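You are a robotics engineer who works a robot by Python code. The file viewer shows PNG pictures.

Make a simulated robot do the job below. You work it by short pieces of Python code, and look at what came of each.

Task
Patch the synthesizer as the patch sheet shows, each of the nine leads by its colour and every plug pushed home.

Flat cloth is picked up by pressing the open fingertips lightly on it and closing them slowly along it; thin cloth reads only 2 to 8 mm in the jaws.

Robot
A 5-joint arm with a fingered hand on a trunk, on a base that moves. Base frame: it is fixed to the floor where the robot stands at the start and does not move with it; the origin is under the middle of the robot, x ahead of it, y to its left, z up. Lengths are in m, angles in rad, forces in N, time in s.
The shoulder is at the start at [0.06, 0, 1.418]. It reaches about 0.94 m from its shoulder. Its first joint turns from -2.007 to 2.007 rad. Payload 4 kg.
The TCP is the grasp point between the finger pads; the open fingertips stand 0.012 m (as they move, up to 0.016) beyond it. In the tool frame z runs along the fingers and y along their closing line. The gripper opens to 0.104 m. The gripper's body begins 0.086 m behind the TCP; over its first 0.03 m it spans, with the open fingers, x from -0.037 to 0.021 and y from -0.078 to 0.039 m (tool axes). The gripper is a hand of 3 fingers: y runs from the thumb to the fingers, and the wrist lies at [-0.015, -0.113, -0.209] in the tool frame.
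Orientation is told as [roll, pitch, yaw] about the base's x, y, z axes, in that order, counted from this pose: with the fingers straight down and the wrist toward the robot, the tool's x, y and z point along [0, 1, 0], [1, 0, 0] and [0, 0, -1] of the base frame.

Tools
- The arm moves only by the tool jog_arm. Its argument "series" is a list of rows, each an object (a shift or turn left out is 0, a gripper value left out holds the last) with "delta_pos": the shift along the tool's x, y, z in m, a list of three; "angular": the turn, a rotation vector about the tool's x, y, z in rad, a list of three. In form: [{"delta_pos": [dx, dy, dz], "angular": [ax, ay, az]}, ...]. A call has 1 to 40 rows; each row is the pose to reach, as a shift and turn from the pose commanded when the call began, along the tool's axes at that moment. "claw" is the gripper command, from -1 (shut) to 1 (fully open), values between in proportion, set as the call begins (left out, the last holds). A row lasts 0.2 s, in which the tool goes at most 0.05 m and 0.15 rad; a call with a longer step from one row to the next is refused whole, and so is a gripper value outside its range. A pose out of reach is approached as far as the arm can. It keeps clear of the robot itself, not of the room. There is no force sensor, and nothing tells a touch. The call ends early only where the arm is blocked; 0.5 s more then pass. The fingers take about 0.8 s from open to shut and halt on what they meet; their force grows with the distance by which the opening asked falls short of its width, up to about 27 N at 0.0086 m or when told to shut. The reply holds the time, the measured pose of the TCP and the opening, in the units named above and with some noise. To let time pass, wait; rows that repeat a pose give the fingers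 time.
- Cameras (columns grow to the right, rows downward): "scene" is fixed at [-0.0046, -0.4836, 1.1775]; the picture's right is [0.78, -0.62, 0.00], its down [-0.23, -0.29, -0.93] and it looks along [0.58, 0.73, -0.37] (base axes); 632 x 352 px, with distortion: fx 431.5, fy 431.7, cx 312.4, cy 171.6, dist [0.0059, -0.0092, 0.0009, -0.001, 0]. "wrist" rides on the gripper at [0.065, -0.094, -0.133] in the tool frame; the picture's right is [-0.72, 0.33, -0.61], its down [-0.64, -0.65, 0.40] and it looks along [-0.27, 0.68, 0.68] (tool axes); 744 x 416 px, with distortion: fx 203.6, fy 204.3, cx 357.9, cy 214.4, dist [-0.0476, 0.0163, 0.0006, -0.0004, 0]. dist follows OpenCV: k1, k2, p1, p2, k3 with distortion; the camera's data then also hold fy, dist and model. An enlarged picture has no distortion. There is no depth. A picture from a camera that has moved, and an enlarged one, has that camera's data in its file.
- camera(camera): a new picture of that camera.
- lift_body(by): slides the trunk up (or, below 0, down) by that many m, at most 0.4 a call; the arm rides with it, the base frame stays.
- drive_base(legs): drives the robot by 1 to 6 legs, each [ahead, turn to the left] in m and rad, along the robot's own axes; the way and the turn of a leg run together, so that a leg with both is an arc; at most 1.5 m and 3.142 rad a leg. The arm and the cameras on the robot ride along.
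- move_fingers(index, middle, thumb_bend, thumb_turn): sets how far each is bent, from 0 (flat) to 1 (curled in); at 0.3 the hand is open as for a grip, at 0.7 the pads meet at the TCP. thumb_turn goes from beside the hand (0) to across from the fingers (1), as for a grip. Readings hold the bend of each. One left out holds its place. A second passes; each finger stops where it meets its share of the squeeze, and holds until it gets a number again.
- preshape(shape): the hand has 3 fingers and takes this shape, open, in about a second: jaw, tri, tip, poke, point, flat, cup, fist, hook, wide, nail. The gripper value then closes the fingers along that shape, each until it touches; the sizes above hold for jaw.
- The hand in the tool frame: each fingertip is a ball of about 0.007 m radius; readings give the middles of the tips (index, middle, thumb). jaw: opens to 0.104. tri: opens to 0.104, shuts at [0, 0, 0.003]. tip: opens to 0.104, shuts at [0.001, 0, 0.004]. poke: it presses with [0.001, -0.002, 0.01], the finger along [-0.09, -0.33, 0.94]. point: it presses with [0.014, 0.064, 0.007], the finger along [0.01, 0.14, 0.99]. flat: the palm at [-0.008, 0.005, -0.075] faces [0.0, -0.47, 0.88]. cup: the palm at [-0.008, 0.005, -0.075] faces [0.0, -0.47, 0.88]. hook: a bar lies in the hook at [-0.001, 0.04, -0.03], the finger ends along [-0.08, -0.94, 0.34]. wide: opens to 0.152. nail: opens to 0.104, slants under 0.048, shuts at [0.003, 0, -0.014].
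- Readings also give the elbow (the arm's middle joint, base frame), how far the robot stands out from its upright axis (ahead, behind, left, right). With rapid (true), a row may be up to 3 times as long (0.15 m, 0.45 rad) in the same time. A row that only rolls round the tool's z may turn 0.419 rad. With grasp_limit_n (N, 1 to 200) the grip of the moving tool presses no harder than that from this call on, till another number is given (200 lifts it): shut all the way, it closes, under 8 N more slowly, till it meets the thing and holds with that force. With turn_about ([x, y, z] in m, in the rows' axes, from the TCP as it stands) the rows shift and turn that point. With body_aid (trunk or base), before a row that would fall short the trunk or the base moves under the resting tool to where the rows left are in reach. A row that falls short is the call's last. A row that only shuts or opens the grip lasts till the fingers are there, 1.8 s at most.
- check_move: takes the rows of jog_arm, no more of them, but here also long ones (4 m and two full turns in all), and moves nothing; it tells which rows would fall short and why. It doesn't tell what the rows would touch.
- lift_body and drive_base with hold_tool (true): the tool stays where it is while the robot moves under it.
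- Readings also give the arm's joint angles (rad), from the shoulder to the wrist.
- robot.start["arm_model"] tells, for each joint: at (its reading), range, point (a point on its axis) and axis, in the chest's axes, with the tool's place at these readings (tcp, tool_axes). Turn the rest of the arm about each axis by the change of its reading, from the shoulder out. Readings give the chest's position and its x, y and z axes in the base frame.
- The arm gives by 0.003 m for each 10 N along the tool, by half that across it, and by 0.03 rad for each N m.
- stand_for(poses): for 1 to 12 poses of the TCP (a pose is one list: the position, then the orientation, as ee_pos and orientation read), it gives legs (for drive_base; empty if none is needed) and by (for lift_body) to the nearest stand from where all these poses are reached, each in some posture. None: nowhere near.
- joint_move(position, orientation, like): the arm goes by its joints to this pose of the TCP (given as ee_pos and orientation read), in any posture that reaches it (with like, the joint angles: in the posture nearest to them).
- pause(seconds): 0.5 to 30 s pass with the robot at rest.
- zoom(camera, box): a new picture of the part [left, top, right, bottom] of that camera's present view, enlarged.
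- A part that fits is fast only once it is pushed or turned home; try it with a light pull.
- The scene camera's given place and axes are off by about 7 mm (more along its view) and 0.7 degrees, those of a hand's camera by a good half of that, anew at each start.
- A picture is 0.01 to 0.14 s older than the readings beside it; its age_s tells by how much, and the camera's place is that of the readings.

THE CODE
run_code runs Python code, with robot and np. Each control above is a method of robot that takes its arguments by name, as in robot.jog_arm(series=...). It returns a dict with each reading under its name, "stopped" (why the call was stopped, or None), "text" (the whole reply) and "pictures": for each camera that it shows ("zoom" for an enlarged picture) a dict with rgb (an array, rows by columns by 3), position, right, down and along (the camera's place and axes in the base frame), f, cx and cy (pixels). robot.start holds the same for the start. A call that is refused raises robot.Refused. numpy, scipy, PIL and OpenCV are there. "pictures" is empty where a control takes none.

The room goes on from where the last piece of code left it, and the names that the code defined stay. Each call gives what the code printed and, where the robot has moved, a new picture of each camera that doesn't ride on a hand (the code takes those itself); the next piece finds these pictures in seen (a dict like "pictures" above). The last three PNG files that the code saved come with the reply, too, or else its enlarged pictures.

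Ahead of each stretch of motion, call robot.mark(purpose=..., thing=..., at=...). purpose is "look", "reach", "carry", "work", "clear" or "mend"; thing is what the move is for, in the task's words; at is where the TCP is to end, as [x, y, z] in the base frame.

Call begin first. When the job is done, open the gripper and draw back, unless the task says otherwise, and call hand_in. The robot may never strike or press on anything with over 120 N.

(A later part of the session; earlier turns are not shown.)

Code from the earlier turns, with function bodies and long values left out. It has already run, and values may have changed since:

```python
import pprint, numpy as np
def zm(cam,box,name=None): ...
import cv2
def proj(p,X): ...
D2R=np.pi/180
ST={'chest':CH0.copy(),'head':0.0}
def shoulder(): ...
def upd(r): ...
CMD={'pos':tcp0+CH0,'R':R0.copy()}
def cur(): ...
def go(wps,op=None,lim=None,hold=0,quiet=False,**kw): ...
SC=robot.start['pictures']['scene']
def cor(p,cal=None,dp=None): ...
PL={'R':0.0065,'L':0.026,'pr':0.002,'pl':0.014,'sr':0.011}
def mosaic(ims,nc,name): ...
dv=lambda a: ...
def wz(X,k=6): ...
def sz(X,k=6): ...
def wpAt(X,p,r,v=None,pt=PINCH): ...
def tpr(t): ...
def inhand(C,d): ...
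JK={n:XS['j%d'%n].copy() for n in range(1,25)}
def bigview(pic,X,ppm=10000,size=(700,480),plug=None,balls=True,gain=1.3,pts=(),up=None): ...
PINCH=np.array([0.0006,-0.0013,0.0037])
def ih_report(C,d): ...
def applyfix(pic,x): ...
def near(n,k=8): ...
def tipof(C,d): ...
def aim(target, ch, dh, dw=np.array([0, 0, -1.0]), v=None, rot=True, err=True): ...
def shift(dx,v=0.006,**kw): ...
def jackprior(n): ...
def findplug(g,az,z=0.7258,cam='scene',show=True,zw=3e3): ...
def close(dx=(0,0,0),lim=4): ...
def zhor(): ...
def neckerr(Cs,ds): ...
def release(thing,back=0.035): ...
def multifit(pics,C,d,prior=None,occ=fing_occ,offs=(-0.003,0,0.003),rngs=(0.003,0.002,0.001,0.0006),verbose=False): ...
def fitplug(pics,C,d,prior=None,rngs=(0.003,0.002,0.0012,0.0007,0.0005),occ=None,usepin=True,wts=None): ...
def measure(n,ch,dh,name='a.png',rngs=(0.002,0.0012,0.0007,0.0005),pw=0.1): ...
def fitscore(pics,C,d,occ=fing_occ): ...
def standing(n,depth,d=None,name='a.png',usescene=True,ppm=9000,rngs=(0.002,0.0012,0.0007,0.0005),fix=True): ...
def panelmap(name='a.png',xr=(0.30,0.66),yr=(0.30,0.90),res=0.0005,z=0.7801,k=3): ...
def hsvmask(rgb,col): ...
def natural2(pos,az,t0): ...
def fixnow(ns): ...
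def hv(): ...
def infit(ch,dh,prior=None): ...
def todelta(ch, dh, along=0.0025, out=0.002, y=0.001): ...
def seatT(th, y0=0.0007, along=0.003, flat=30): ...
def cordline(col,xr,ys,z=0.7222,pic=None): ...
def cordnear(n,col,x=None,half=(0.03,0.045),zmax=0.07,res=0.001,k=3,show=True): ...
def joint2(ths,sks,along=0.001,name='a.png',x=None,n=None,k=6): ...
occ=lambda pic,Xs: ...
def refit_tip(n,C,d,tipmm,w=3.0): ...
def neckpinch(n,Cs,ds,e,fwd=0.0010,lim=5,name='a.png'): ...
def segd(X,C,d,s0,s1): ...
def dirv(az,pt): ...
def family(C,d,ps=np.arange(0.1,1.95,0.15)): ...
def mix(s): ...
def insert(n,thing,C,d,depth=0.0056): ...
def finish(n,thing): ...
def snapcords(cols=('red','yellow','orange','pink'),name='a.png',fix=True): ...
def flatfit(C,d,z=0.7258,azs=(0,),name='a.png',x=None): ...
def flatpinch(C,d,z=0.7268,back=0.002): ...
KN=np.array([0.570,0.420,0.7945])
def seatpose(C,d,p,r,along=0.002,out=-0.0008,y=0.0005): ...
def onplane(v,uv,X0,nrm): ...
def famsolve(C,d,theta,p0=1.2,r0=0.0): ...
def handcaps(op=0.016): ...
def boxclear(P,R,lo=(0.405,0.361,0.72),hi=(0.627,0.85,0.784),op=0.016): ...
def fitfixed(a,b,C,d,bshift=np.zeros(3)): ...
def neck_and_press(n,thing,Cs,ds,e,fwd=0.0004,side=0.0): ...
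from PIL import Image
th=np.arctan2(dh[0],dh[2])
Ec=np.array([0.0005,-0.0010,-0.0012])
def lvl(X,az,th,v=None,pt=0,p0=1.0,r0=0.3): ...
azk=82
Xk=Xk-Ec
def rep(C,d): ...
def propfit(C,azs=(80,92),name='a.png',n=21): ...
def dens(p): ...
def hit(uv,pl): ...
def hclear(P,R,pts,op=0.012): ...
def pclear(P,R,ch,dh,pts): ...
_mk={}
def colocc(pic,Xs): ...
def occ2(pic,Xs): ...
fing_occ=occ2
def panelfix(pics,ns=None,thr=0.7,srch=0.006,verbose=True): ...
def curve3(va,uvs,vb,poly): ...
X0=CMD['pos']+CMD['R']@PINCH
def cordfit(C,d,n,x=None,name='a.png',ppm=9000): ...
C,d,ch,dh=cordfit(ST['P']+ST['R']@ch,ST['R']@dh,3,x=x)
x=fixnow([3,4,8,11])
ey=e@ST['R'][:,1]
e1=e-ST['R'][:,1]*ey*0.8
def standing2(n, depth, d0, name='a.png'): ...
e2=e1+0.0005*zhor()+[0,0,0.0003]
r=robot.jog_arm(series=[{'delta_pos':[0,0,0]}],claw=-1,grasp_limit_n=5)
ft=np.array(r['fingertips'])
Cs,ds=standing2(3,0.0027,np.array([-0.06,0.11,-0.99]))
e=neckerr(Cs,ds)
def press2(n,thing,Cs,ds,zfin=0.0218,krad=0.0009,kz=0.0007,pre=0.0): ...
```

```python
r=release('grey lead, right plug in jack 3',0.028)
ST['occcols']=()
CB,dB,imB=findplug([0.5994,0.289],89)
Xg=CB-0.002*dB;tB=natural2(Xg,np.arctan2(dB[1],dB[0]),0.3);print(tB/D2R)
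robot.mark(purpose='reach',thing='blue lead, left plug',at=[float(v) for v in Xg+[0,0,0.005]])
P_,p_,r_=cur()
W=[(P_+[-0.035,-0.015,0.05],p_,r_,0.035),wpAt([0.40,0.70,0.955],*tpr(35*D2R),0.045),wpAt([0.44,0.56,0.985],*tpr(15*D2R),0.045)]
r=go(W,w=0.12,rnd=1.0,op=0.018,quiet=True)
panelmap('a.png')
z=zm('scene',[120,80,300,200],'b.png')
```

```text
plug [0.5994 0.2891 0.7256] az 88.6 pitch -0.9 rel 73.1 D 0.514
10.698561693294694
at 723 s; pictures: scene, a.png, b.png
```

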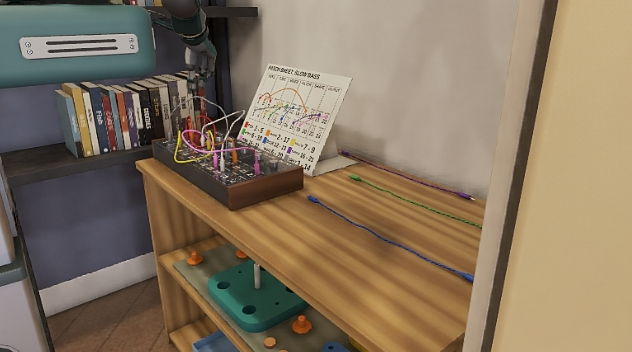

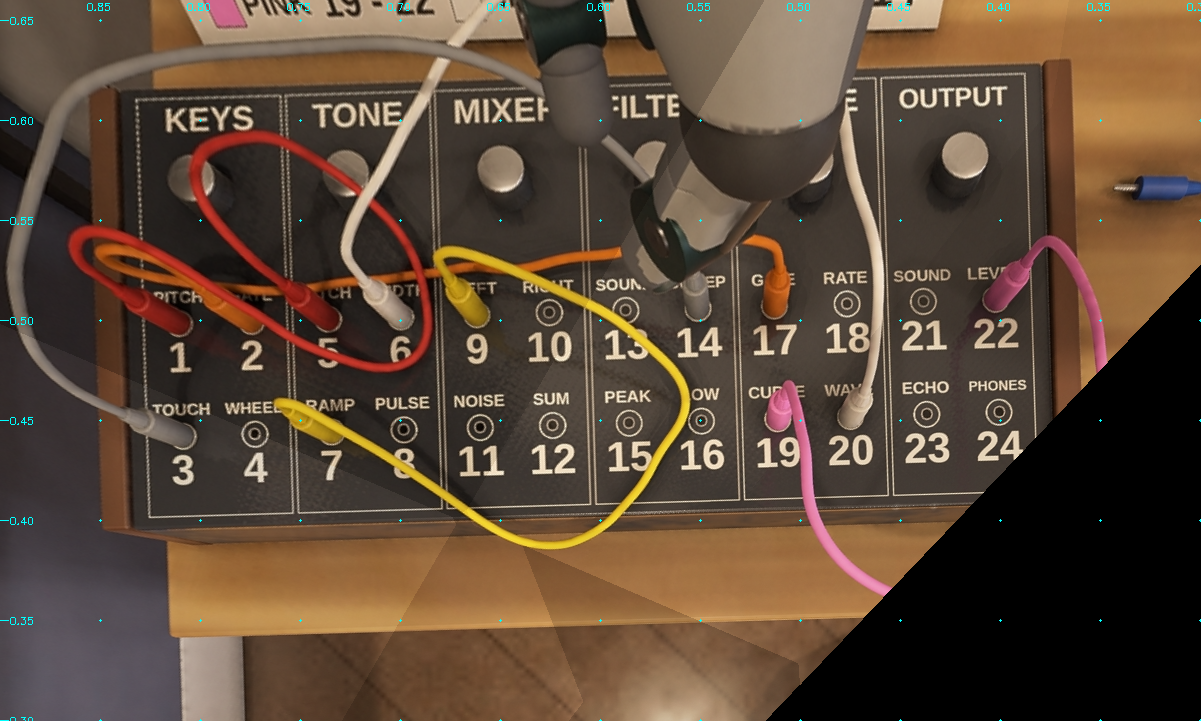

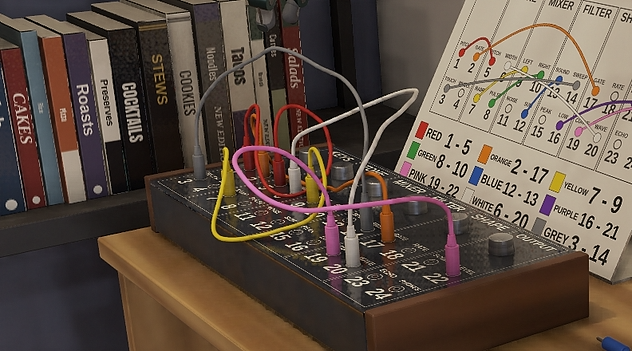

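```python
zs=cor(robot.zoom(camera='scene',box=[120,80,300,200])['pictures']['zoom']);cam=cor(robot.camera(camera='wrist')['pictures']['wrist'])['position'];print(cam,zs['rgb'].shape)
def o2(uv): return np.array([(0.66-v*0.0005,0.90-u*0.0005) for u,v in uv])
def hits(uvs,pl):
    out=[]
    for uv in uvs: X,e=hit(uv,pl);out.append(X);print(np.round(X,3),round(e,4),end=' | ')
    print();return np.array(out)
gl=o2([(140,418),(70,398),(28,340),(14,270),(30,170),(60,105),(120,68),(220,48),(380,45),(470,58),(540,90),(610,145),(650,185),(685,250),(695,285)])
GR=hits([(198,135),(203,100),(225,70),(250,53),(280,48),(310,60),(340,80),(360,115),(364,160),(365,195)],gl)
wr=o2([(856,410),(870,380),(878,280),(872,215),(852,150),(840,90),(800,0),(760,-60)]);wl=o2([(375,290),(347,255),(355,210),(400,135),(440,70),(480,15),(560,-60)])
WH=np.vstack([hits([(352,225),(352,195),(360,165),(375,135),(395,112),(416,94)],wr),hits([(400,92),(365,105),(330,120),(300,135),(294,160)],wl)])
yl=o2([(455,285),(440,255),(470,250),(540,285),(610,320),(665,365),(685,410),(660,460),(620,515),(560,545),(500,525),(420,470),(340,425),(282,402),(300,420)])
YE=hits([(313,170),(315,148),(322,160),(324,190),(320,207),(295,222),(255,236),(220,240),(213,220),(220,185),(226,152)],yl)
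```

```text
[0.3436 0.5392 1.1384] (351, 632, 3)
[0.458 0.837 0.818] 0.0001 | [0.457 0.807 0.862] 0.0002 | [0.472 0.777 0.897] 0.0008 | [0.491 0.752 0.916] 0.0004 | [0.436 0.547 0.96 ] 0.0004 | [0.469 0.562 0.943] 0.0003 | [0.54  0.653 0.899] 0.0002 | [0.526 0.587 0.879] 0.0002 | [0.65  0.835 0.756] 0.0004 | [0.508 0.553 0.812] 0.0002 | 
[0.454 0.474 0.816] 0.0002 | [0.458 0.477 0.842] 0.0003 | [0.469 0.48  0.866] 0.0008 | [0.489 0.486 0.888] 0.0004 | [0.516 0.499 0.901] 0.0004 | [0.547 0.515 0.91 ] 0.0003 | 
[0.577 0.6   0.892] 0.0003 | [0.557 0.638 0.874] 0.0004 | [0.534 0.669 0.857] 0.0003 | [0.511 0.694 0.84 ] 0.0 | [0.505 0.702 0.812] 0.0002 | 
[0.471 0.581 0.837] 0.0001 | [0.503 0.643 0.839] 0.0002 | [0.512 0.65  0.823] 0.0004 | [0.523 0.675 0.784] 0.0002 | [0.468 0.566 0.805] 0.0002 | [0.44  0.561 0.798] 0.0003 | [0.41  0.583 0.785] 0.0003 | [0.39  0.618 0.775] 0.0002 | [0.396 0.649 0.785] 0.0007 | [0.416 0.674 0.81 ] 0.0002 | [0.389 0.576 0.87 ] 0.0002 |
at 723 s; pictures: 3809_zoom.png
```

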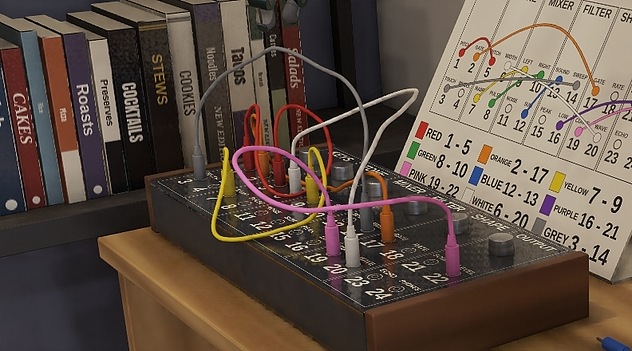

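```python
Xh=CB-0.002*dB;Xh[2]=0.745
W=[wpAt([0.50,0.42,0.965],*tpr(12*D2R),0.048),wpAt([0.58,0.30,0.86],*tpr(tB),0.048),wpAt(Xh+[0,0,0.035],*tpr(tB),0.035),wpAt(Xh,*tpr(tB),0.016)]
r=go(W,op=0.018,lim=4,w=0.12,rnd=0.7,quiet=True)
C,d=flatfit(CB,dB)
```

```text
flat 0.89 [0.6001 0.2868 0.7258] az 89.2 in hand: theta 79.4 skew -0.6 along -0.7 out 20.1 y 2.5
at 726 s; pictures: scene, a.png
```

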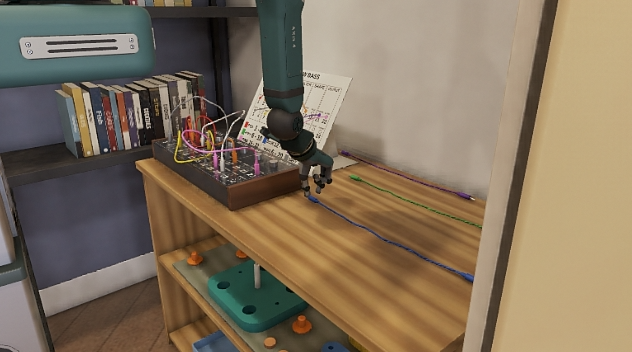

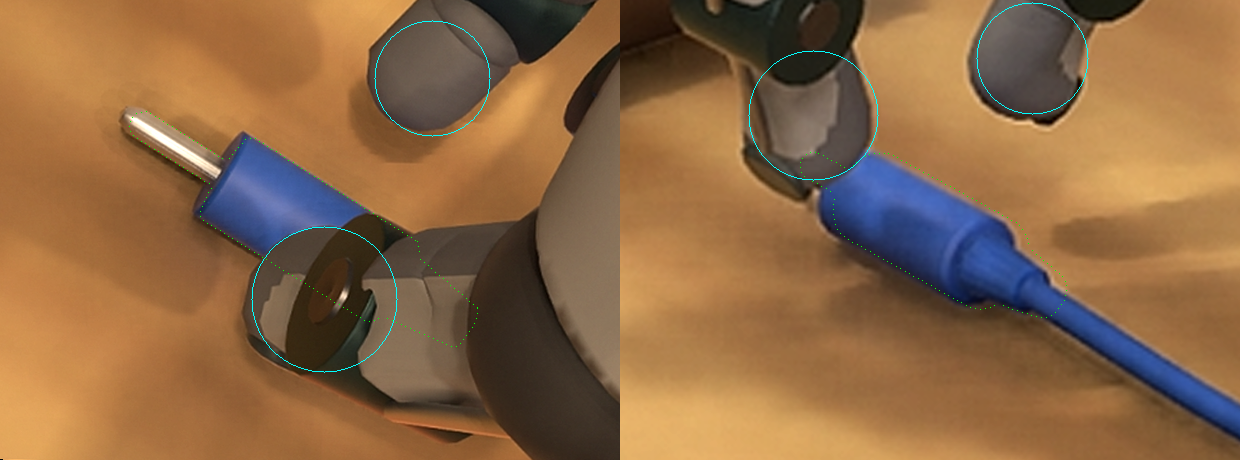

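```python
C=C+0.0008*d
t=flatpinch(C,d)
C,d=flatfit(C,d,name='b.png');ft=np.array(ST['r']['fingertips']);assert ft[0,1]-ft[2,1]>0.0215
ch,dh=inhand(C,d);th=np.arctan2(dh[0],dh[2])
Ec=np.array([-0.0012,-0.0005,-0.0012]);X0=CMD['pos']+CMD['R']@PINCH
azk=82
Xk=KN+0.0235*dv(azk);Xk[2]=0.8065;Xk=Xk-Ec
W=[wpAt(X0+[0,0,0.012],*cur()[1:],0.007),lvl(X0+[-0.008,0.004,0.05],89,th,0.018),lvl([0.578,0.32,0.808],87,th,0.025),lvl([0.564,0.385,0.820],83,th,0.025),lvl(Xk+[-0.002,-0.008,0.008],azk-2,th,0.02),lvl(Xk,azk,th,0.008)]
robot.mark(purpose='carry',thing='blue lead, left plug propped for a steeper grip',at=[float(v) for v in W[-1][0]-[0,0,0.010]])
r=go(W,op=0,lim=2,w=0.08,rnd=0.7,hold=1,quiet=True);print(r['t'],r['opening'],r['fingertips'])
ST['occcols']=('pink','orange')
x=fixnow(near(21,8))
C,d,ch,dh=joint2([78,88],[0,-6],along=0.001,x=x);rep(C,d)
```

```text
t 728.6 stopped None open 0.0032 bend [0.66, 0.95, 0.67, 1.0] chest [0.0429, 0.1537, 1.2819]
 cmd [0.6011 0.2851 0.7299] meas [0.6019 0.2863 0.7329] err mm [0.834  1.1731 2.9691] rot mrad [0.2703 1.1068 0.4316] ee-meas [-1.7896 -0.1947 -1.0587]
 tips [[0.0009, 0.0086, 0.0051], [-0.0086, -0.0037, -0.0502], [-0.0001, -0.0123, 0.0026]]
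flat 0.86 [0.6009 0.2879 0.7258] az 91.8 in hand: theta 79.8 skew -2.6 along 0.3 out 3.5 y 0.3
Traceback (most recent call last):
  File "code349", line 3, in <module>
    C,d=flatfit(C,d,name='b.png');ft=np.array(ST['r']['fingertips']);assert ft[0,1]-ft[2,1]>0.0215
                                                                            ^^^^^^^^^^^^^^^^^^^^^^
AssertionError
at 729 s; pictures: scene, b.png
```

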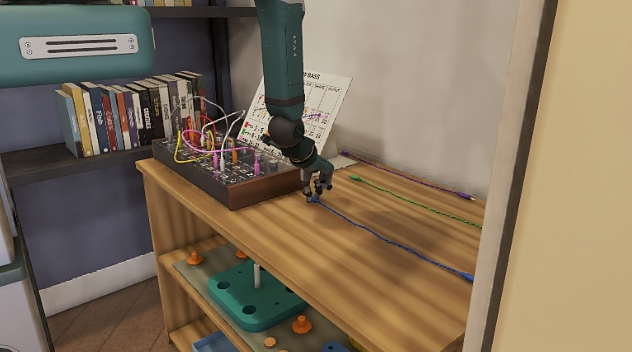

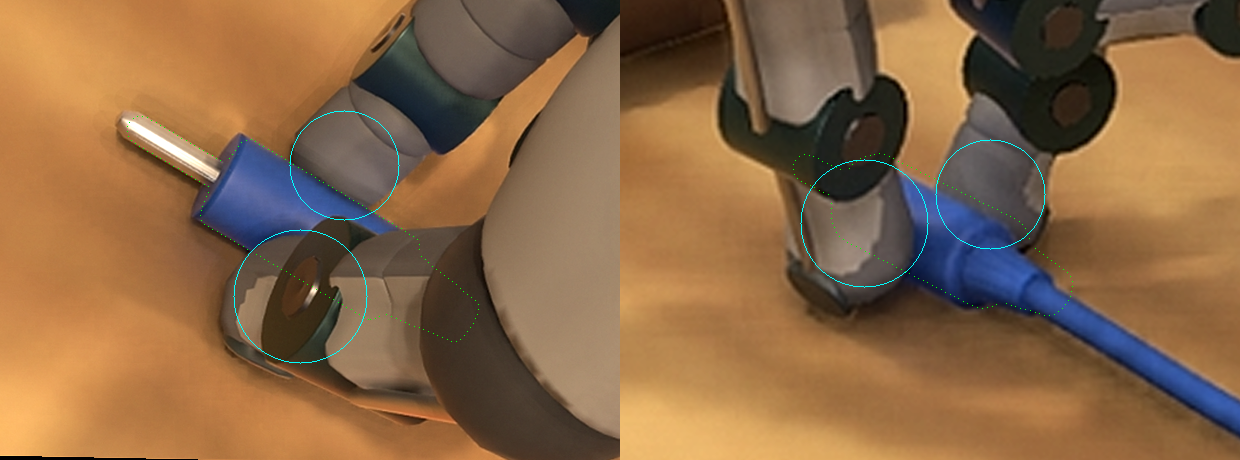

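```python
ch,dh=inhand(C,d);th=np.arctan2(dh[0],dh[2])
Ec=np.array([-0.0012,-0.0005,-0.0012]);X0=CMD['pos']+CMD['R']@PINCH
azk=82
Xk=KN+0.0235*dv(azk);Xk[2]=0.8065;Xk=Xk-Ec
W=[wpAt(X0+[0,0,0.012],*cur()[1:],0.007),lvl(X0+[-0.008,0.004,0.05],89,th,0.018),lvl([0.578,0.32,0.808],87,th,0.025),lvl([0.564,0.385,0.820],83,th,0.025),lvl(Xk+[-0.002,-0.008,0.008],azk-2,th,0.02),lvl(Xk,azk,th,0.008)]
robot.mark(purpose='carry',thing='blue lead, left plug propped for a steeper grip',at=[float(v) for v in W[-1][0]-[0,0,0.010]])
r=go(W,op=0,lim=2,w=0.08,rnd=0.7,hold=1,quiet=True);print(r['t'],r['opening'],r['fingertips'])
ST['occcols']=('pink','orange')
x=fixnow(near(21,8))
C,d,ch,dh=joint2([78,88],[0,-6],along=0.001,x=x);rep(C,d)
```

```text
732.1 0.0037 [[0.0009, 0.0086, 0.0051], [-0.0086, -0.0037, -0.0502], [-0.0001, -0.0123, 0.0026]]
panelfix [21, 18, 23, 24] mm/mrad [ 0.1121 -1.7776 -1.6462  0.3159 -0.1263 -0.3087] rms 0.012151768149373321
scores [1.77, 1.76, 1.76, 1.19] d [0.1255 0.9914 0.0362] in hand: theta 81.2 skew -2.0 along 2.2 out 1.6 y -0.8
[0.5716 0.4461 0.8057] az 82.8 pitch 2.1 neck end [0.5686 0.4226 0.8048] tip [0.5749 0.4721 0.8066]
at 732 s; pictures: scene, a.png
```

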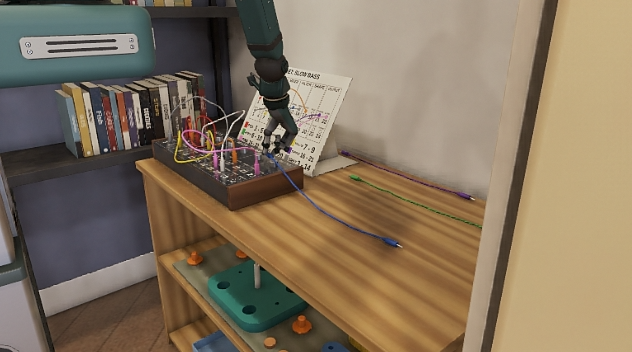

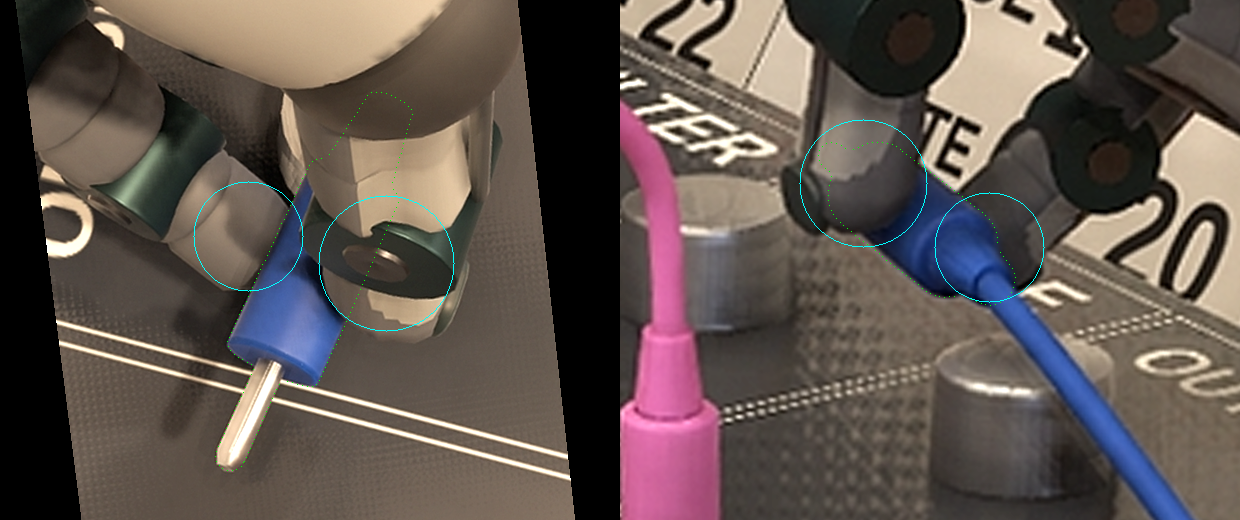

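```python
def propdown(C,d,thing):
    N=C-0.0237*d;dx=np.array([0.570,0.4212,0.7972])-N;dx[2]=0.7985-C[2]
    r=shift(dx,v=0.004,quiet=True)
    r=shift([0.0003,0,-0.0026],v=0.002,op=0.014,lim=4,hold=1,quiet=True);print(r['t'],r['opening'],r['fingertips'])
    C,d,ch,dh=propfit(C+dx,name='b.png')
    if not(C[2]>0.7955 and abs(d[2])<0.15): print('CHECK PROP');return C,d,ch,dh
    W=[]
    for th_ in (68,60,52):
        p_,r_=famsolve(C,d,th_*D2R,1.0,0.8);W.append(seatpose(C,d,p_,r_,along=0.0025,out=-0.0006,y=0.0))
    W.append(seatpose(C+[0,0,0.0007],d,*tpr(44*D2R),y=0.0006,out=-0.0005))
    robot.mark(purpose='reach',thing=thing+', steeper grip',at=[float(v) for v in W[-1][0]])
    r=go(W,op=0.016,lim=4,v=0.005,w=0.09,hold=1,quiet=True);print(r['t'],r['opening'],r['fingertips'])
    return propfit(C)
C,d,ch,dh=propdown(C,d,'blue lead, left plug')
```

```text
734.7 0.0158 [[0.0, 0.0152, 0.0033], [-0.0081, -0.0039, -0.0487], [0.0001, -0.0149, 0.0025]]
panelfix [21, 18, 23] mm/mrad [-0.4083 -2.1621 -2.4419  0.2209 -0.5324  0.1191] rms 0.015498138497175247
[1.71, 1.71, 1.16, 0.96, 0.96, 0.95]
[0.5733 0.4457 0.7971] az 77.1 pitch -7.7 neck end [0.568  0.4228 0.8003] tip [0.5791 0.471  0.7936]
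in hand: theta 74.9 skew 7.4 along 3.3 out 1.4 y -2.2
planned theta 68.2 skew -0.1
planned theta 60.2 skew -0.1
planned theta 52.2 skew -0.1
planned theta 38.4 skew -1.6
737.3 0.0165 [[0.0, 0.0152, 0.0033], [-0.0077, -0.0039, -0.0467], [-0.0001, -0.0164, 0.0031]]
panelfix [21, 18] mm/mrad [ 1.5703 -1.3697 -1.6546 -0.0075 -0.039  -0.1099] rms 0.0049572800433629995
[1.7, 1.7, 1.7, 1.69, 0.72, 0.68]
[0.5712 0.446  0.7985] az 78.2 pitch -2.9 neck end [0.5663 0.4229 0.7997] tip [0.5765 0.4717 0.7972]
in hand: theta 43.2 skew -3.1 along 1.5 out -1.4 y -1.9
at 737 s; pictures: scene, b.png, a.png
```

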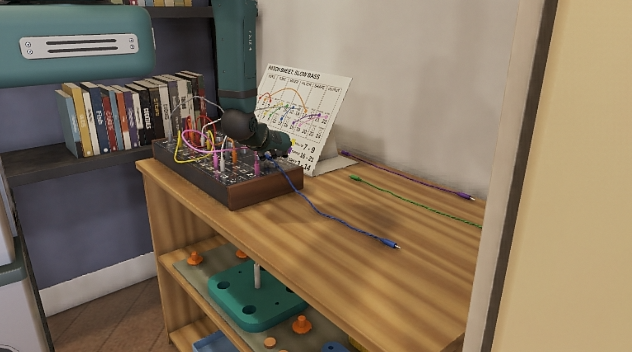

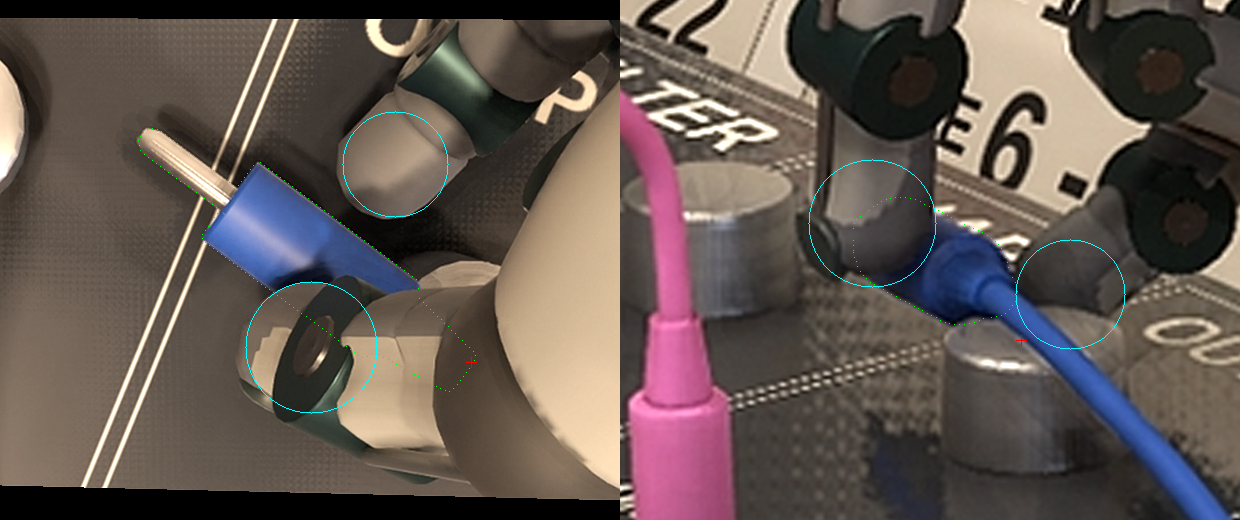

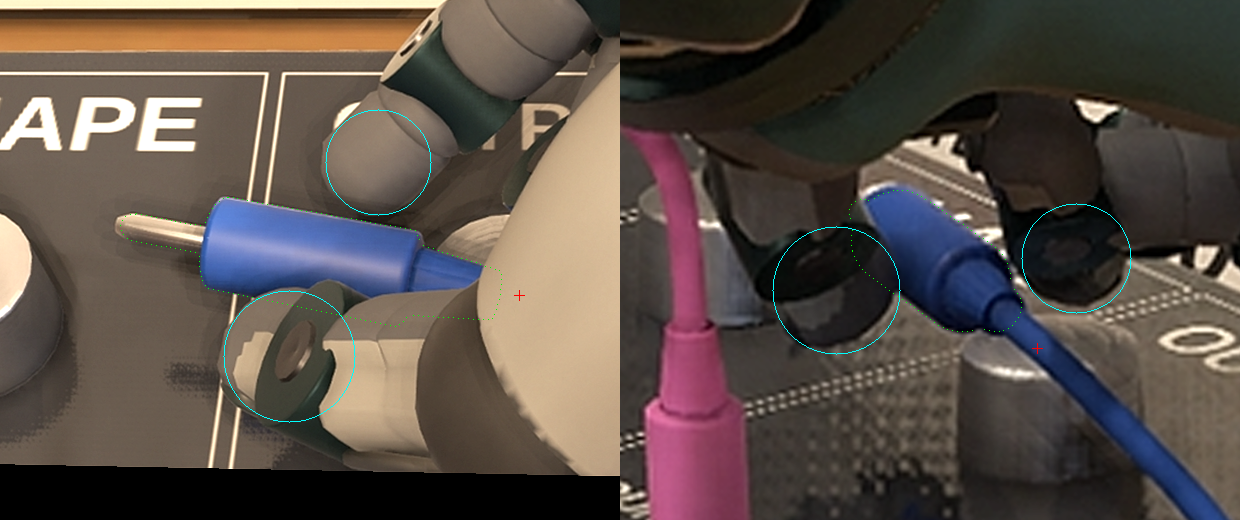

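```python
r=close(dx=-0.0006*CMD['R'][:,1],lim=2)
x=fixnow(near(21,8));a=applyfix(wz(C),x);b=sz(C)
C,d=multifit([a,b],C,d);rep(C,d);print(fitscore([a],C,d),fitscore([b],C,d));ch,dh=ih_report(C,d)
mosaic([bigview(p,C,8000,(620,420),plug=(C,d)) for p in (a,b)],2,'b.png')
v_=ch-PINCH;assert np.linalg.norm(v_)<0.0045 and 36<np.arctan2(dh[0],dh[2])/D2R<52
def tiltpath(X0,t0,pts):
    W=[];last=(X0,t0)
    for X,tt,v in pts:
        X=np.array(X,float);n_=max(1,int(np.ceil(abs(tt-last[1])/5)))
        for s in np.linspace(0,1,n_+1)[1:]: W.append(wpAt(last[0]+(X-last[0])*s,*tpr((last[1]+(tt-last[1])*s)*D2R),v))
        last=(X,tt)
    return W
X0=CMD['pos']+CMD['R']@PINCH
W=tiltpath(X0,44,[(X0+[0,0.001,0.010],44,0.008),([0.572,0.447,0.835],32,0.02),([0.565,0.448,0.865],18,0.02),([0.548,0.452,0.897],3,0.02),([0.520,0.470,0.927],-12,0.022),([0.492,0.510,0.933],-27,0.022),([0.482,0.563,0.922],-41,0.022),([0.488,0.586,0.89],-46,0.02),([0.494,0.587,0.862],-46,0.014)])
robot.mark(purpose='carry',thing='blue lead, left plug to jack 13',at=[float(v) for v in JK[13]+[0,0,0.045]])
r=go(W,op=0,lim=5,v=0.03,w=0.11,rnd=0.7,hold=1,quiet=True);print(r['t'],r['opening'],r['fingertips'])
Image.fromarray(robot.camera(camera='wrist')['pictures']['wrist']['rgb']).resize((1488,832),Image.LANCZOS).save('c.png')
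ST['fix0']=np.array([0.0018,-0.0015,-0.0015,0,0,0.]);ST['occcols']=('pink','orange','yellow')
x=fixnow(near(13,12))
C,d,ch,dh=joint2([42,52],[-6,4],along=0.002,x=x,n=13)
```

```text
t 738.9 stopped None open 0.0067 bend [0.66, 0.95, 0.66, 1.0] chest [0.0433, 0.1543, 1.2809]
 cmd [0.5725 0.4419 0.8006] meas [0.5722 0.4424 0.8014] err mm [-0.3191  0.5434  0.8167] rot mrad [-0.2341  4.6775 -0.9033] ee-meas [-0.8132  1.0615 -0.3751]
 tips [[0.0006, 0.0095, 0.0038], [-0.0077, -0.0025, -0.0512], [0.0001, -0.0129, 0.0032]]
panelfix [21, 18] mm/mrad [ 0.2415 -0.8507 -1.8685  0.0218  0.0014 -0.1652] rms 0.0058317101134503935
[0.5721 0.4466 0.7983] az 77.8 pitch -4.5 neck end [0.5671 0.4235 0.8002] tip [0.5776 0.4721 0.7963]
0.7839738209916548 0.7460877739754413
in hand: theta 41.6 skew -2.7 along 1.7 out -1.2 y -0.3
745.0 0.0085 [[0.0008, 0.0093, 0.0037], [-0.0087, -0.002, -0.0564], [0.0001, -0.0129, 0.0032]]
panelfix [16, 12, 11] mm/mrad [ 2.4013 -1.6763 -1.5014 -1.6225 -0.2403  1.302 ] rms 0.02542219894511298
scores [1.7, 1.7, 1.7, 0.88] d [-0.1081 -0.0732 -0.9914] in hand: theta 52.1 skew -3.7 along 1.8 out -1.5 y -0.9
tip-jack [-13.8086  -1.7812  52.8505]
at 745 s; pictures: scene, b.png, c.png, a.png
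```

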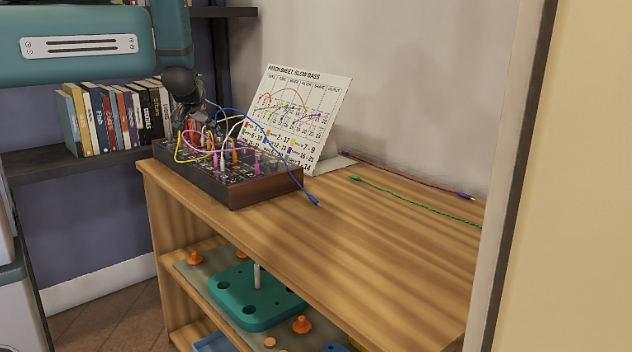

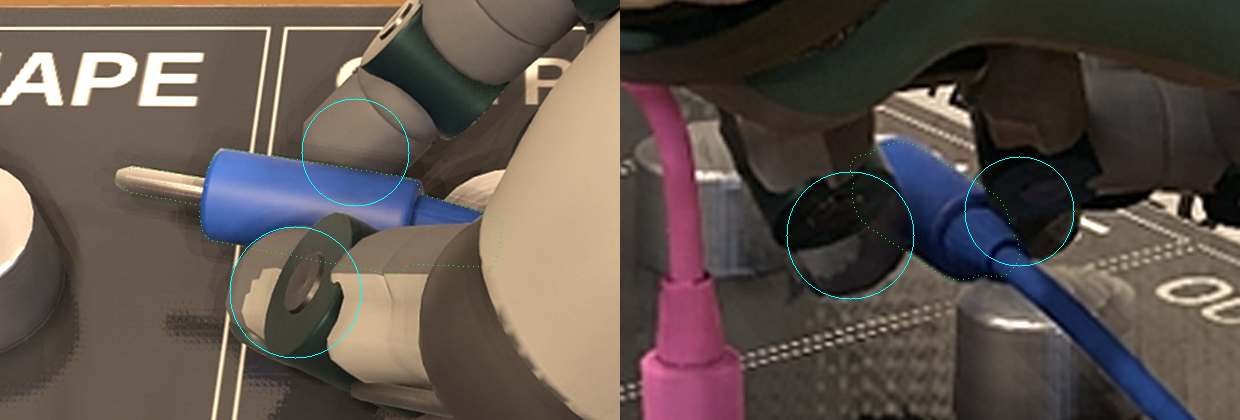

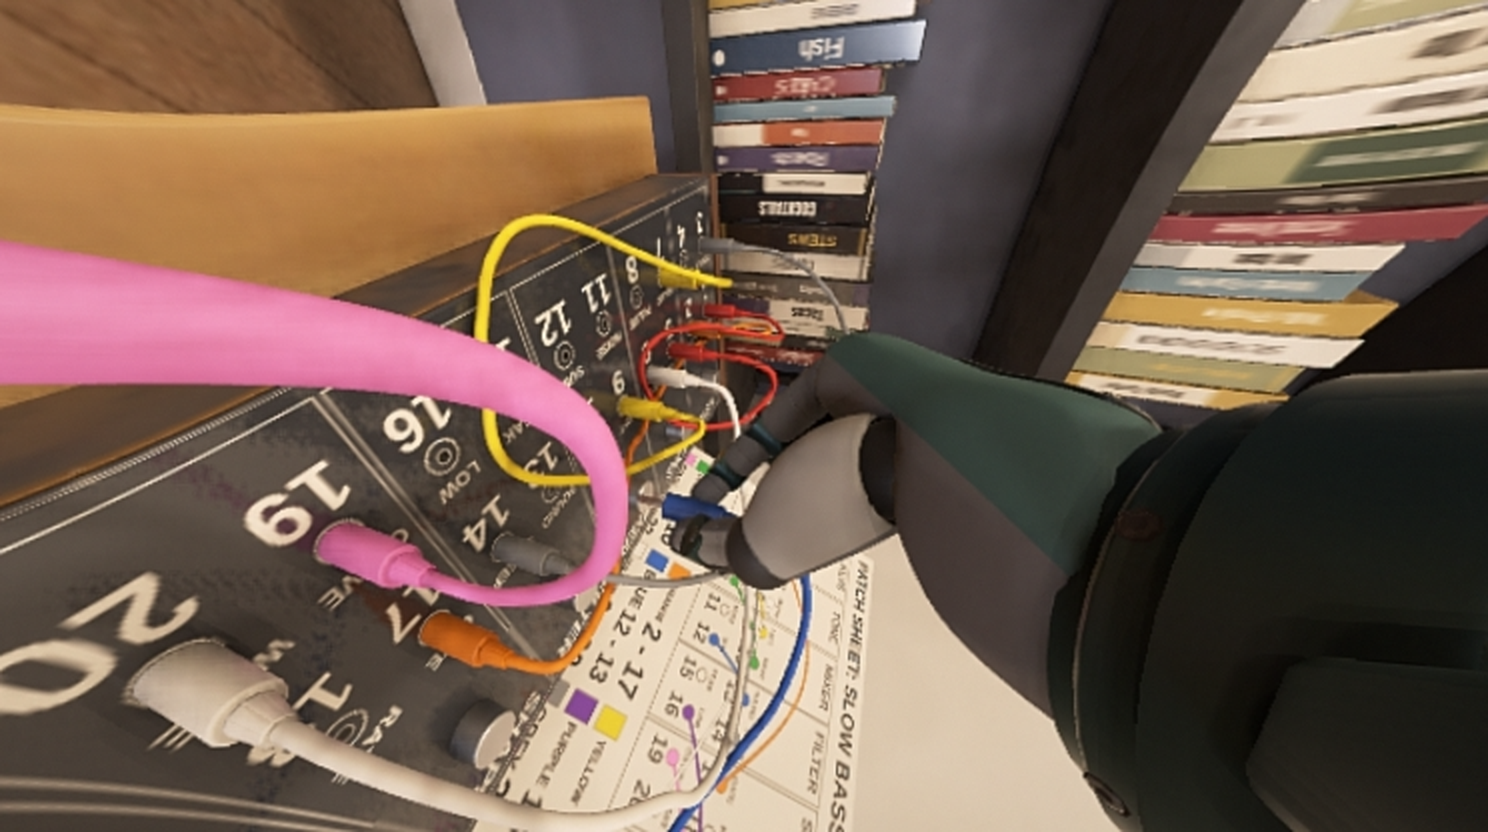

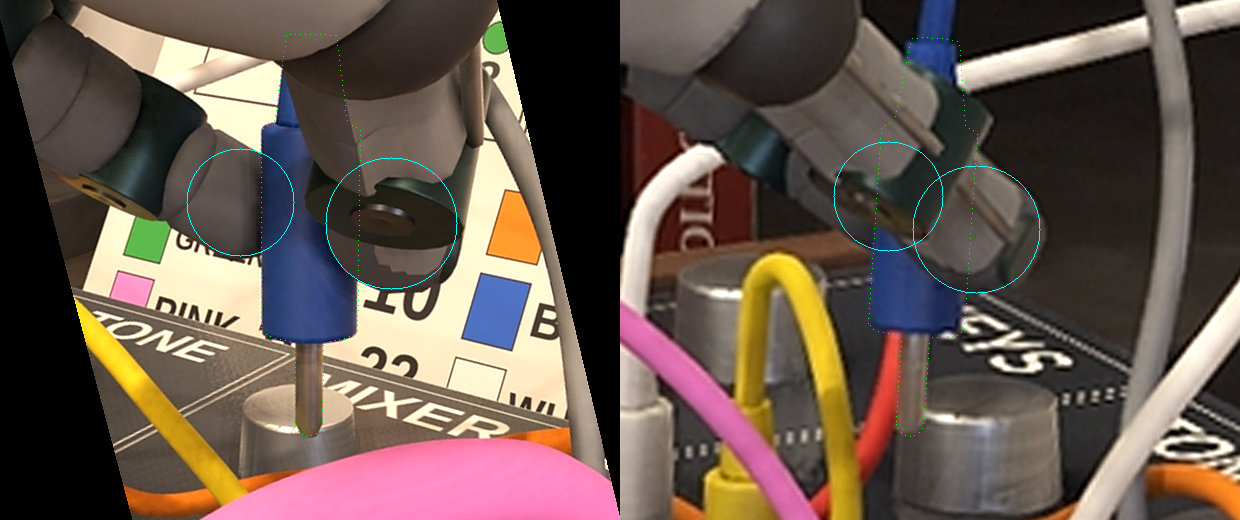

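```python
dw=d*0.35+np.array([0,0,-0.65]);dw/=np.linalg.norm(dw)
W=[aim(JK[13]+[-0.009,0,0.022],ch,dh,dw=dw,v=0.014),aim(JK[13]+[-0.006,0,0.009],ch,dh,dw=dw,v=0.010),aim(JK[13]+[-0.0008,0,0.003],ch,dh,dw=dw,v=0.005)]
r=go(W,w=0.08,hold=1,rnd=0.6,quiet=True);print(r['t'],r['opening'],r['fingertips'])
Image.fromarray(robot.camera(camera='wrist')['pictures']['wrist']['rgb']).resize((1488,832),Image.LANCZOS).save('c.png')
C,d,ch,dh=measure(13,ch,dh)
```

```text
747.0 0.0085 [[0.0008, 0.0093, 0.0037], [-0.0087, -0.002, -0.0564], [0.0001, -0.0129, 0.0032]]
panelfix [13, 10, 15, 16, 12, 11, 8] mm/mrad [ 1.3409 -1.3515 -0.8098 -2.4198  2.7157 -0.6857] rms 0.028749686116320068
cands [(1.41, [2.5, 1.5, 4.2]), (1.41, [2.4, 1.5, 4.2]), (1.4, [2.4, 1.5, 4.1]), (1.34, [-5.0, -4.1, 4.5]), (0.88, [-1.9, 3.0, 3.7])]
tip-jack mm [2.4738 1.4964 4.2255] d [ 0.0885  0.0488 -0.9949] score 0.87 0.54 true-cmd [ 1.7136 -1.2344  0.2266]
in hand: theta 44.8 skew 0.0 along 1.8 out -1.6 y -1.0
at 747 s; pictures: scene, c.png, a.png
```

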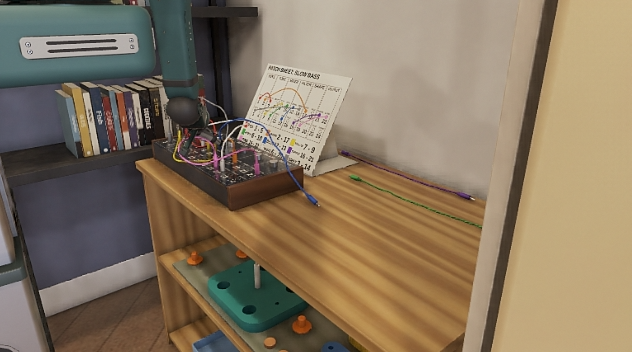

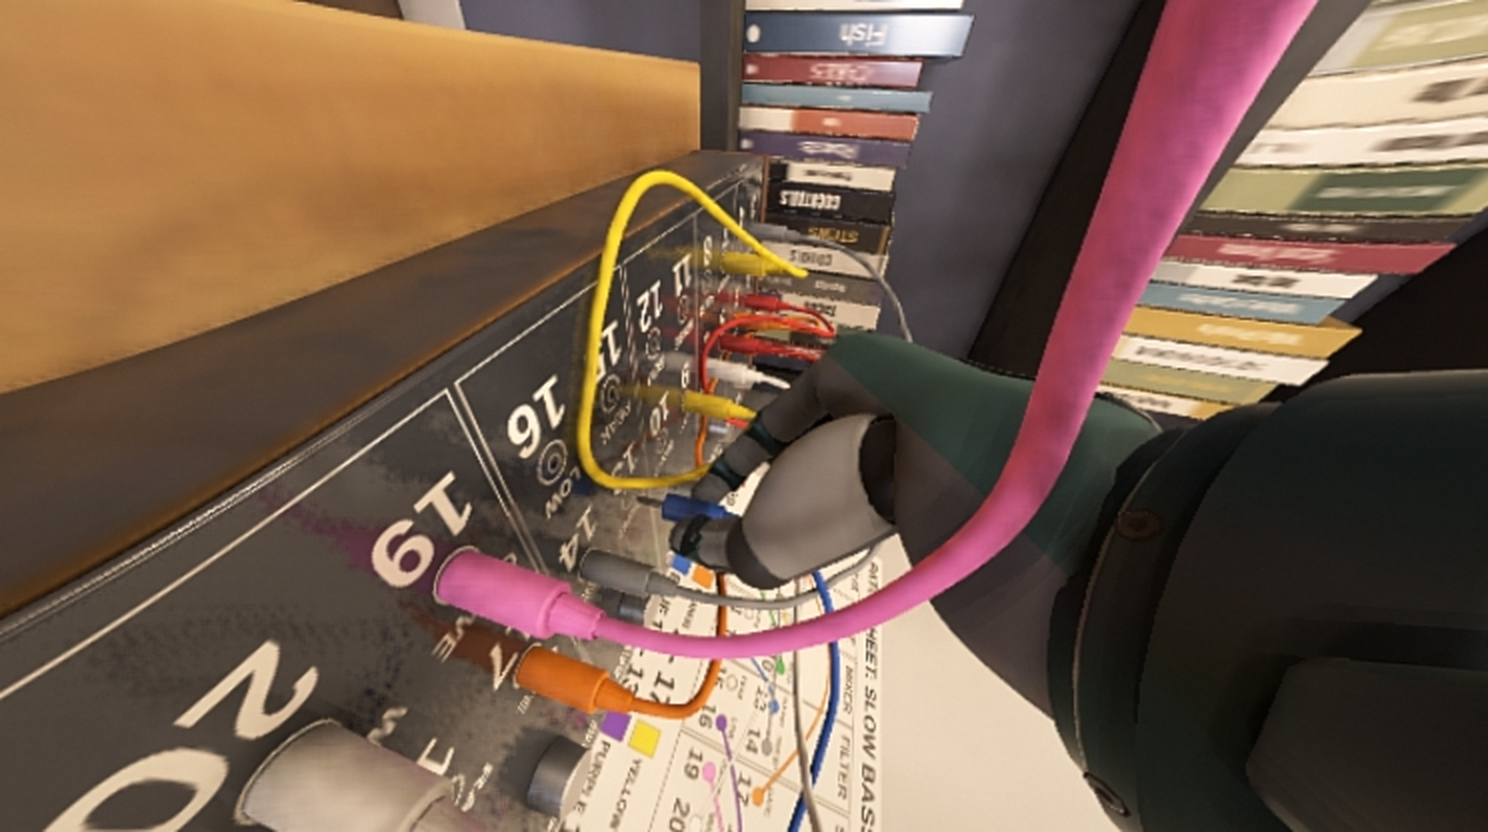

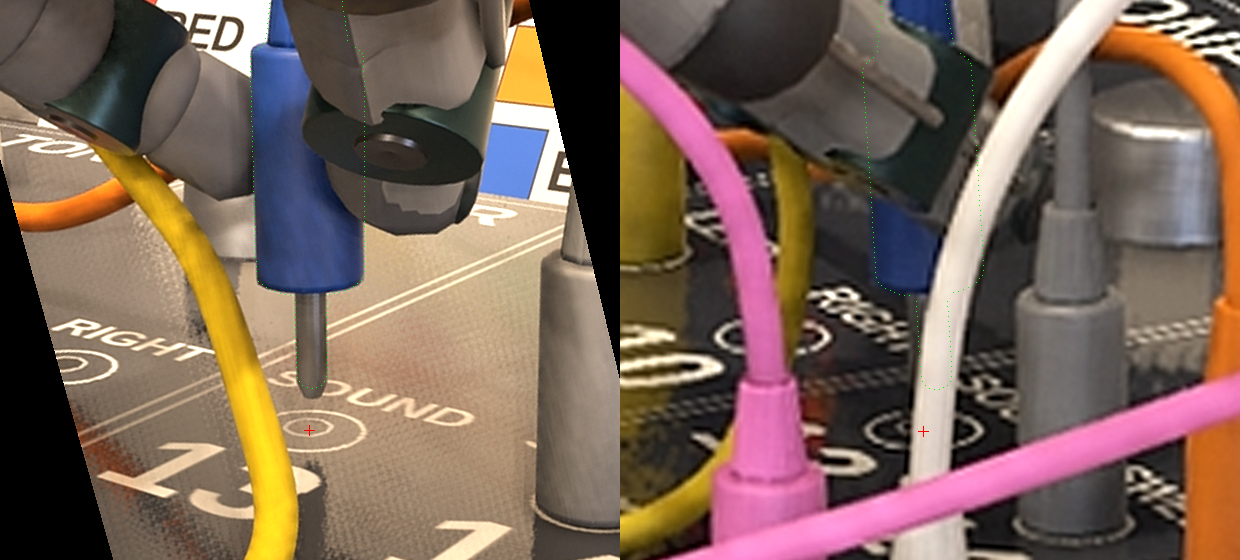

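```python
def colocc(pic,Xs):
    isscene=np.linalg.norm(pic['position']-SC['position'])<0.05
    key=(id(pic['rgb']),ST['occcols'])
    if key not in _mk:
        m=np.zeros(pic['rgb'].shape[:2],np.uint8)
        for c in ST['occcols']:
            if c=='white':
                if isscene: m|=(pic['rgb'].min(2)>128).astype(np.uint8)
            else: m|=hsvmask(pic['rgb'],c).astype(np.uint8)
        m=cv2.morphologyEx(m,cv2.MORPH_OPEN,np.ones((3,3),np.uint8))
        sc=pic['f']/((Xs.mean(0)-pic['position'])@pic['along']);k=int(max(2,sc*0.0009))
        if len(_mk)>40: _mk.clear()
        _mk[key]=(cv2.dilate(m,cv2.getStructuringElement(cv2.MORPH_ELLIPSE,(2*k+1,2*k+1))),pic['rgb'])
    m=_mk[key][0];uv=np.round(proj(pic,Xs)).astype(int);H,W_=m.shape
    return m[np.clip(uv[:,1],0,H-1),np.clip(uv[:,0],0,W_-1)]>0
ST['occcols']=('pink','orange','yellow','white')
C,d,ch,dh=refit_tip(13,C+[-0.001,-0.0007,0],np.array([0.03,0.01,-1]),[0.2,0.1,3.7],w=1.0)
a,b=ST['ab'];Xv=C+[0,0,-0.010]
mosaic([bigview(p,Xv,13000,(620,760),plug=(C,d),balls=False,pts=[JK[13]],up=[0,0,1],gain=g) for p,g in ((a,1.3),(b,1.8))],2,'a.png')
```

```text
[0.708  0.1726 4.1491] [ 0.0095 -0.0102 -0.9999] 0.9185840255251178 0.7152091815268535
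in hand: theta 49.6 skew -3.0 along 1.9 out -1.1 y -0.7
at 747 s; pictures: a.png
```

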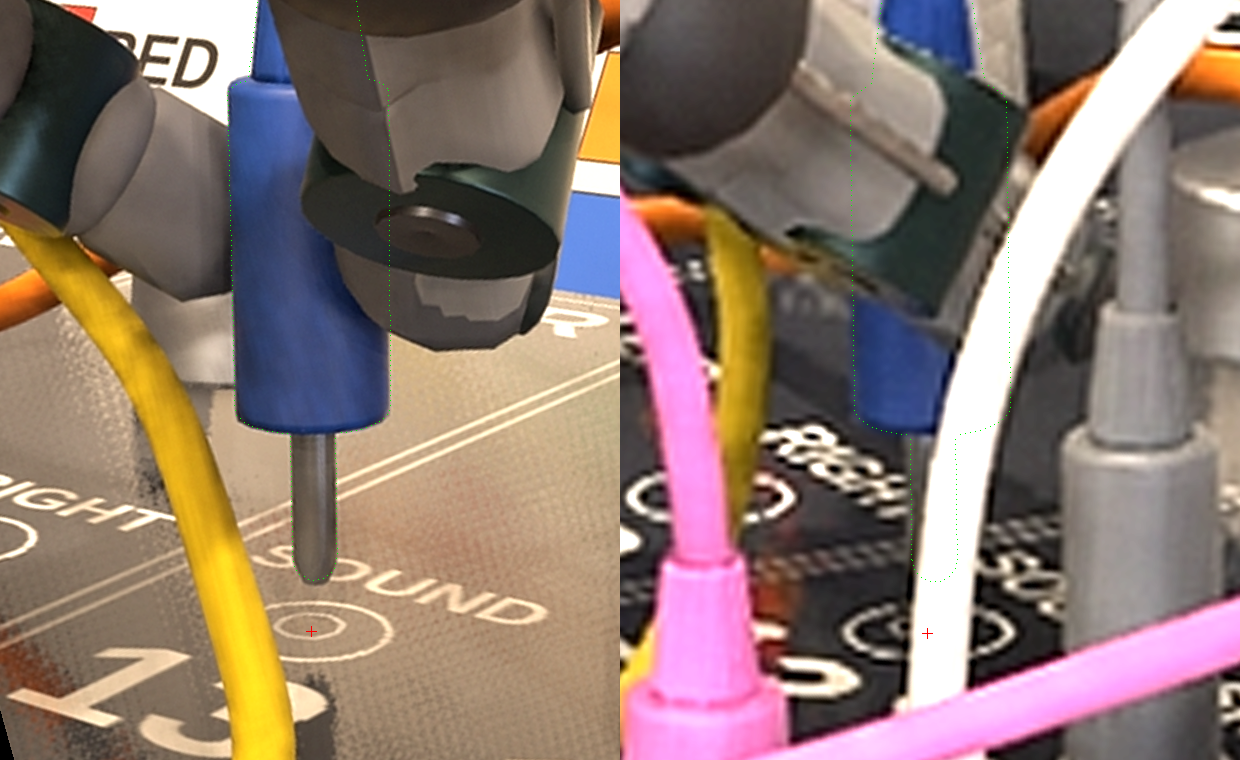

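```python
C=C+np.array([-0.0004,-0.0002,-0.0002]);print((tipof(C,d)-JK[13])*1e3)
Cs,ds,e=insert(13,'blue lead, left plug',C,d)
```

```text
[ 0.308  -0.0274  3.9491]
t 748.3 stopped None open 0.0086 bend [0.68, 0.99, 0.66, 1.0] chest [0.0431, 0.1542, 1.281]
 cmd [0.5018 0.5874 0.8055] meas [0.5006 0.5875 0.8075] err mm [-1.1539  0.0847  2.0713] rot mrad [2.9277 0.5004 2.868 ] ee-meas [ 1.0637  0.6746 -0.8491]
 tips [[0.0008, 0.0093, 0.0037], [-0.0087, -0.002, -0.0564], [-0.0009, -0.0134, 0.0027]]
panelfix [10, 15, 16, 12, 11, 8] mm/mrad [ 2.562  -0.9961 -1.1155 -2.5962  0.9768 -1.211 ] rms 0.019594235363941948
cands [(1.71, [0.025, -0.017]), (1.71, [0.025, -0.017]), (1.7, [0.022, -0.019]), (1.7, [0.021, -0.02]), (1.7, [0.021, -0.019]), (1.7, [0.021, -0.02]), (1.7, [0.021, -0.02])]
gap mm 9.8 lean [ 0.0248 -0.0174 -0.9995] C-jack [-0.0664  1.0186 22.4555]
in hand: theta 48.8 skew -3.6 along 1.0 out -1.0 y -0.5
panelfix [10, 15, 16, 12, 11, 18, 8] mm/mrad [ 2.4869 -2.5274  0.8167 -1.5198  0.4837 -2.7482] rms 0.029856180861123023
cands [(1.67, [0.027, -0.042]), (1.67, [0.027, -0.042]), (1.67, [0.027, -0.042]), (1.67, [0.027, -0.042]), (1.67, [0.026, -0.042]), (1.67, [0.025, -0.042]), (1.67, [0.027, -0.042])]
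gap mm 9.5 lean [ 0.0266 -0.0419 -0.9988] C-jack [-0.5684  1.5729 22.2201]
neck err: fwd -1.0 side 1.6 up 0.7
at 750 s; pictures: scene, b.png, a.png
```

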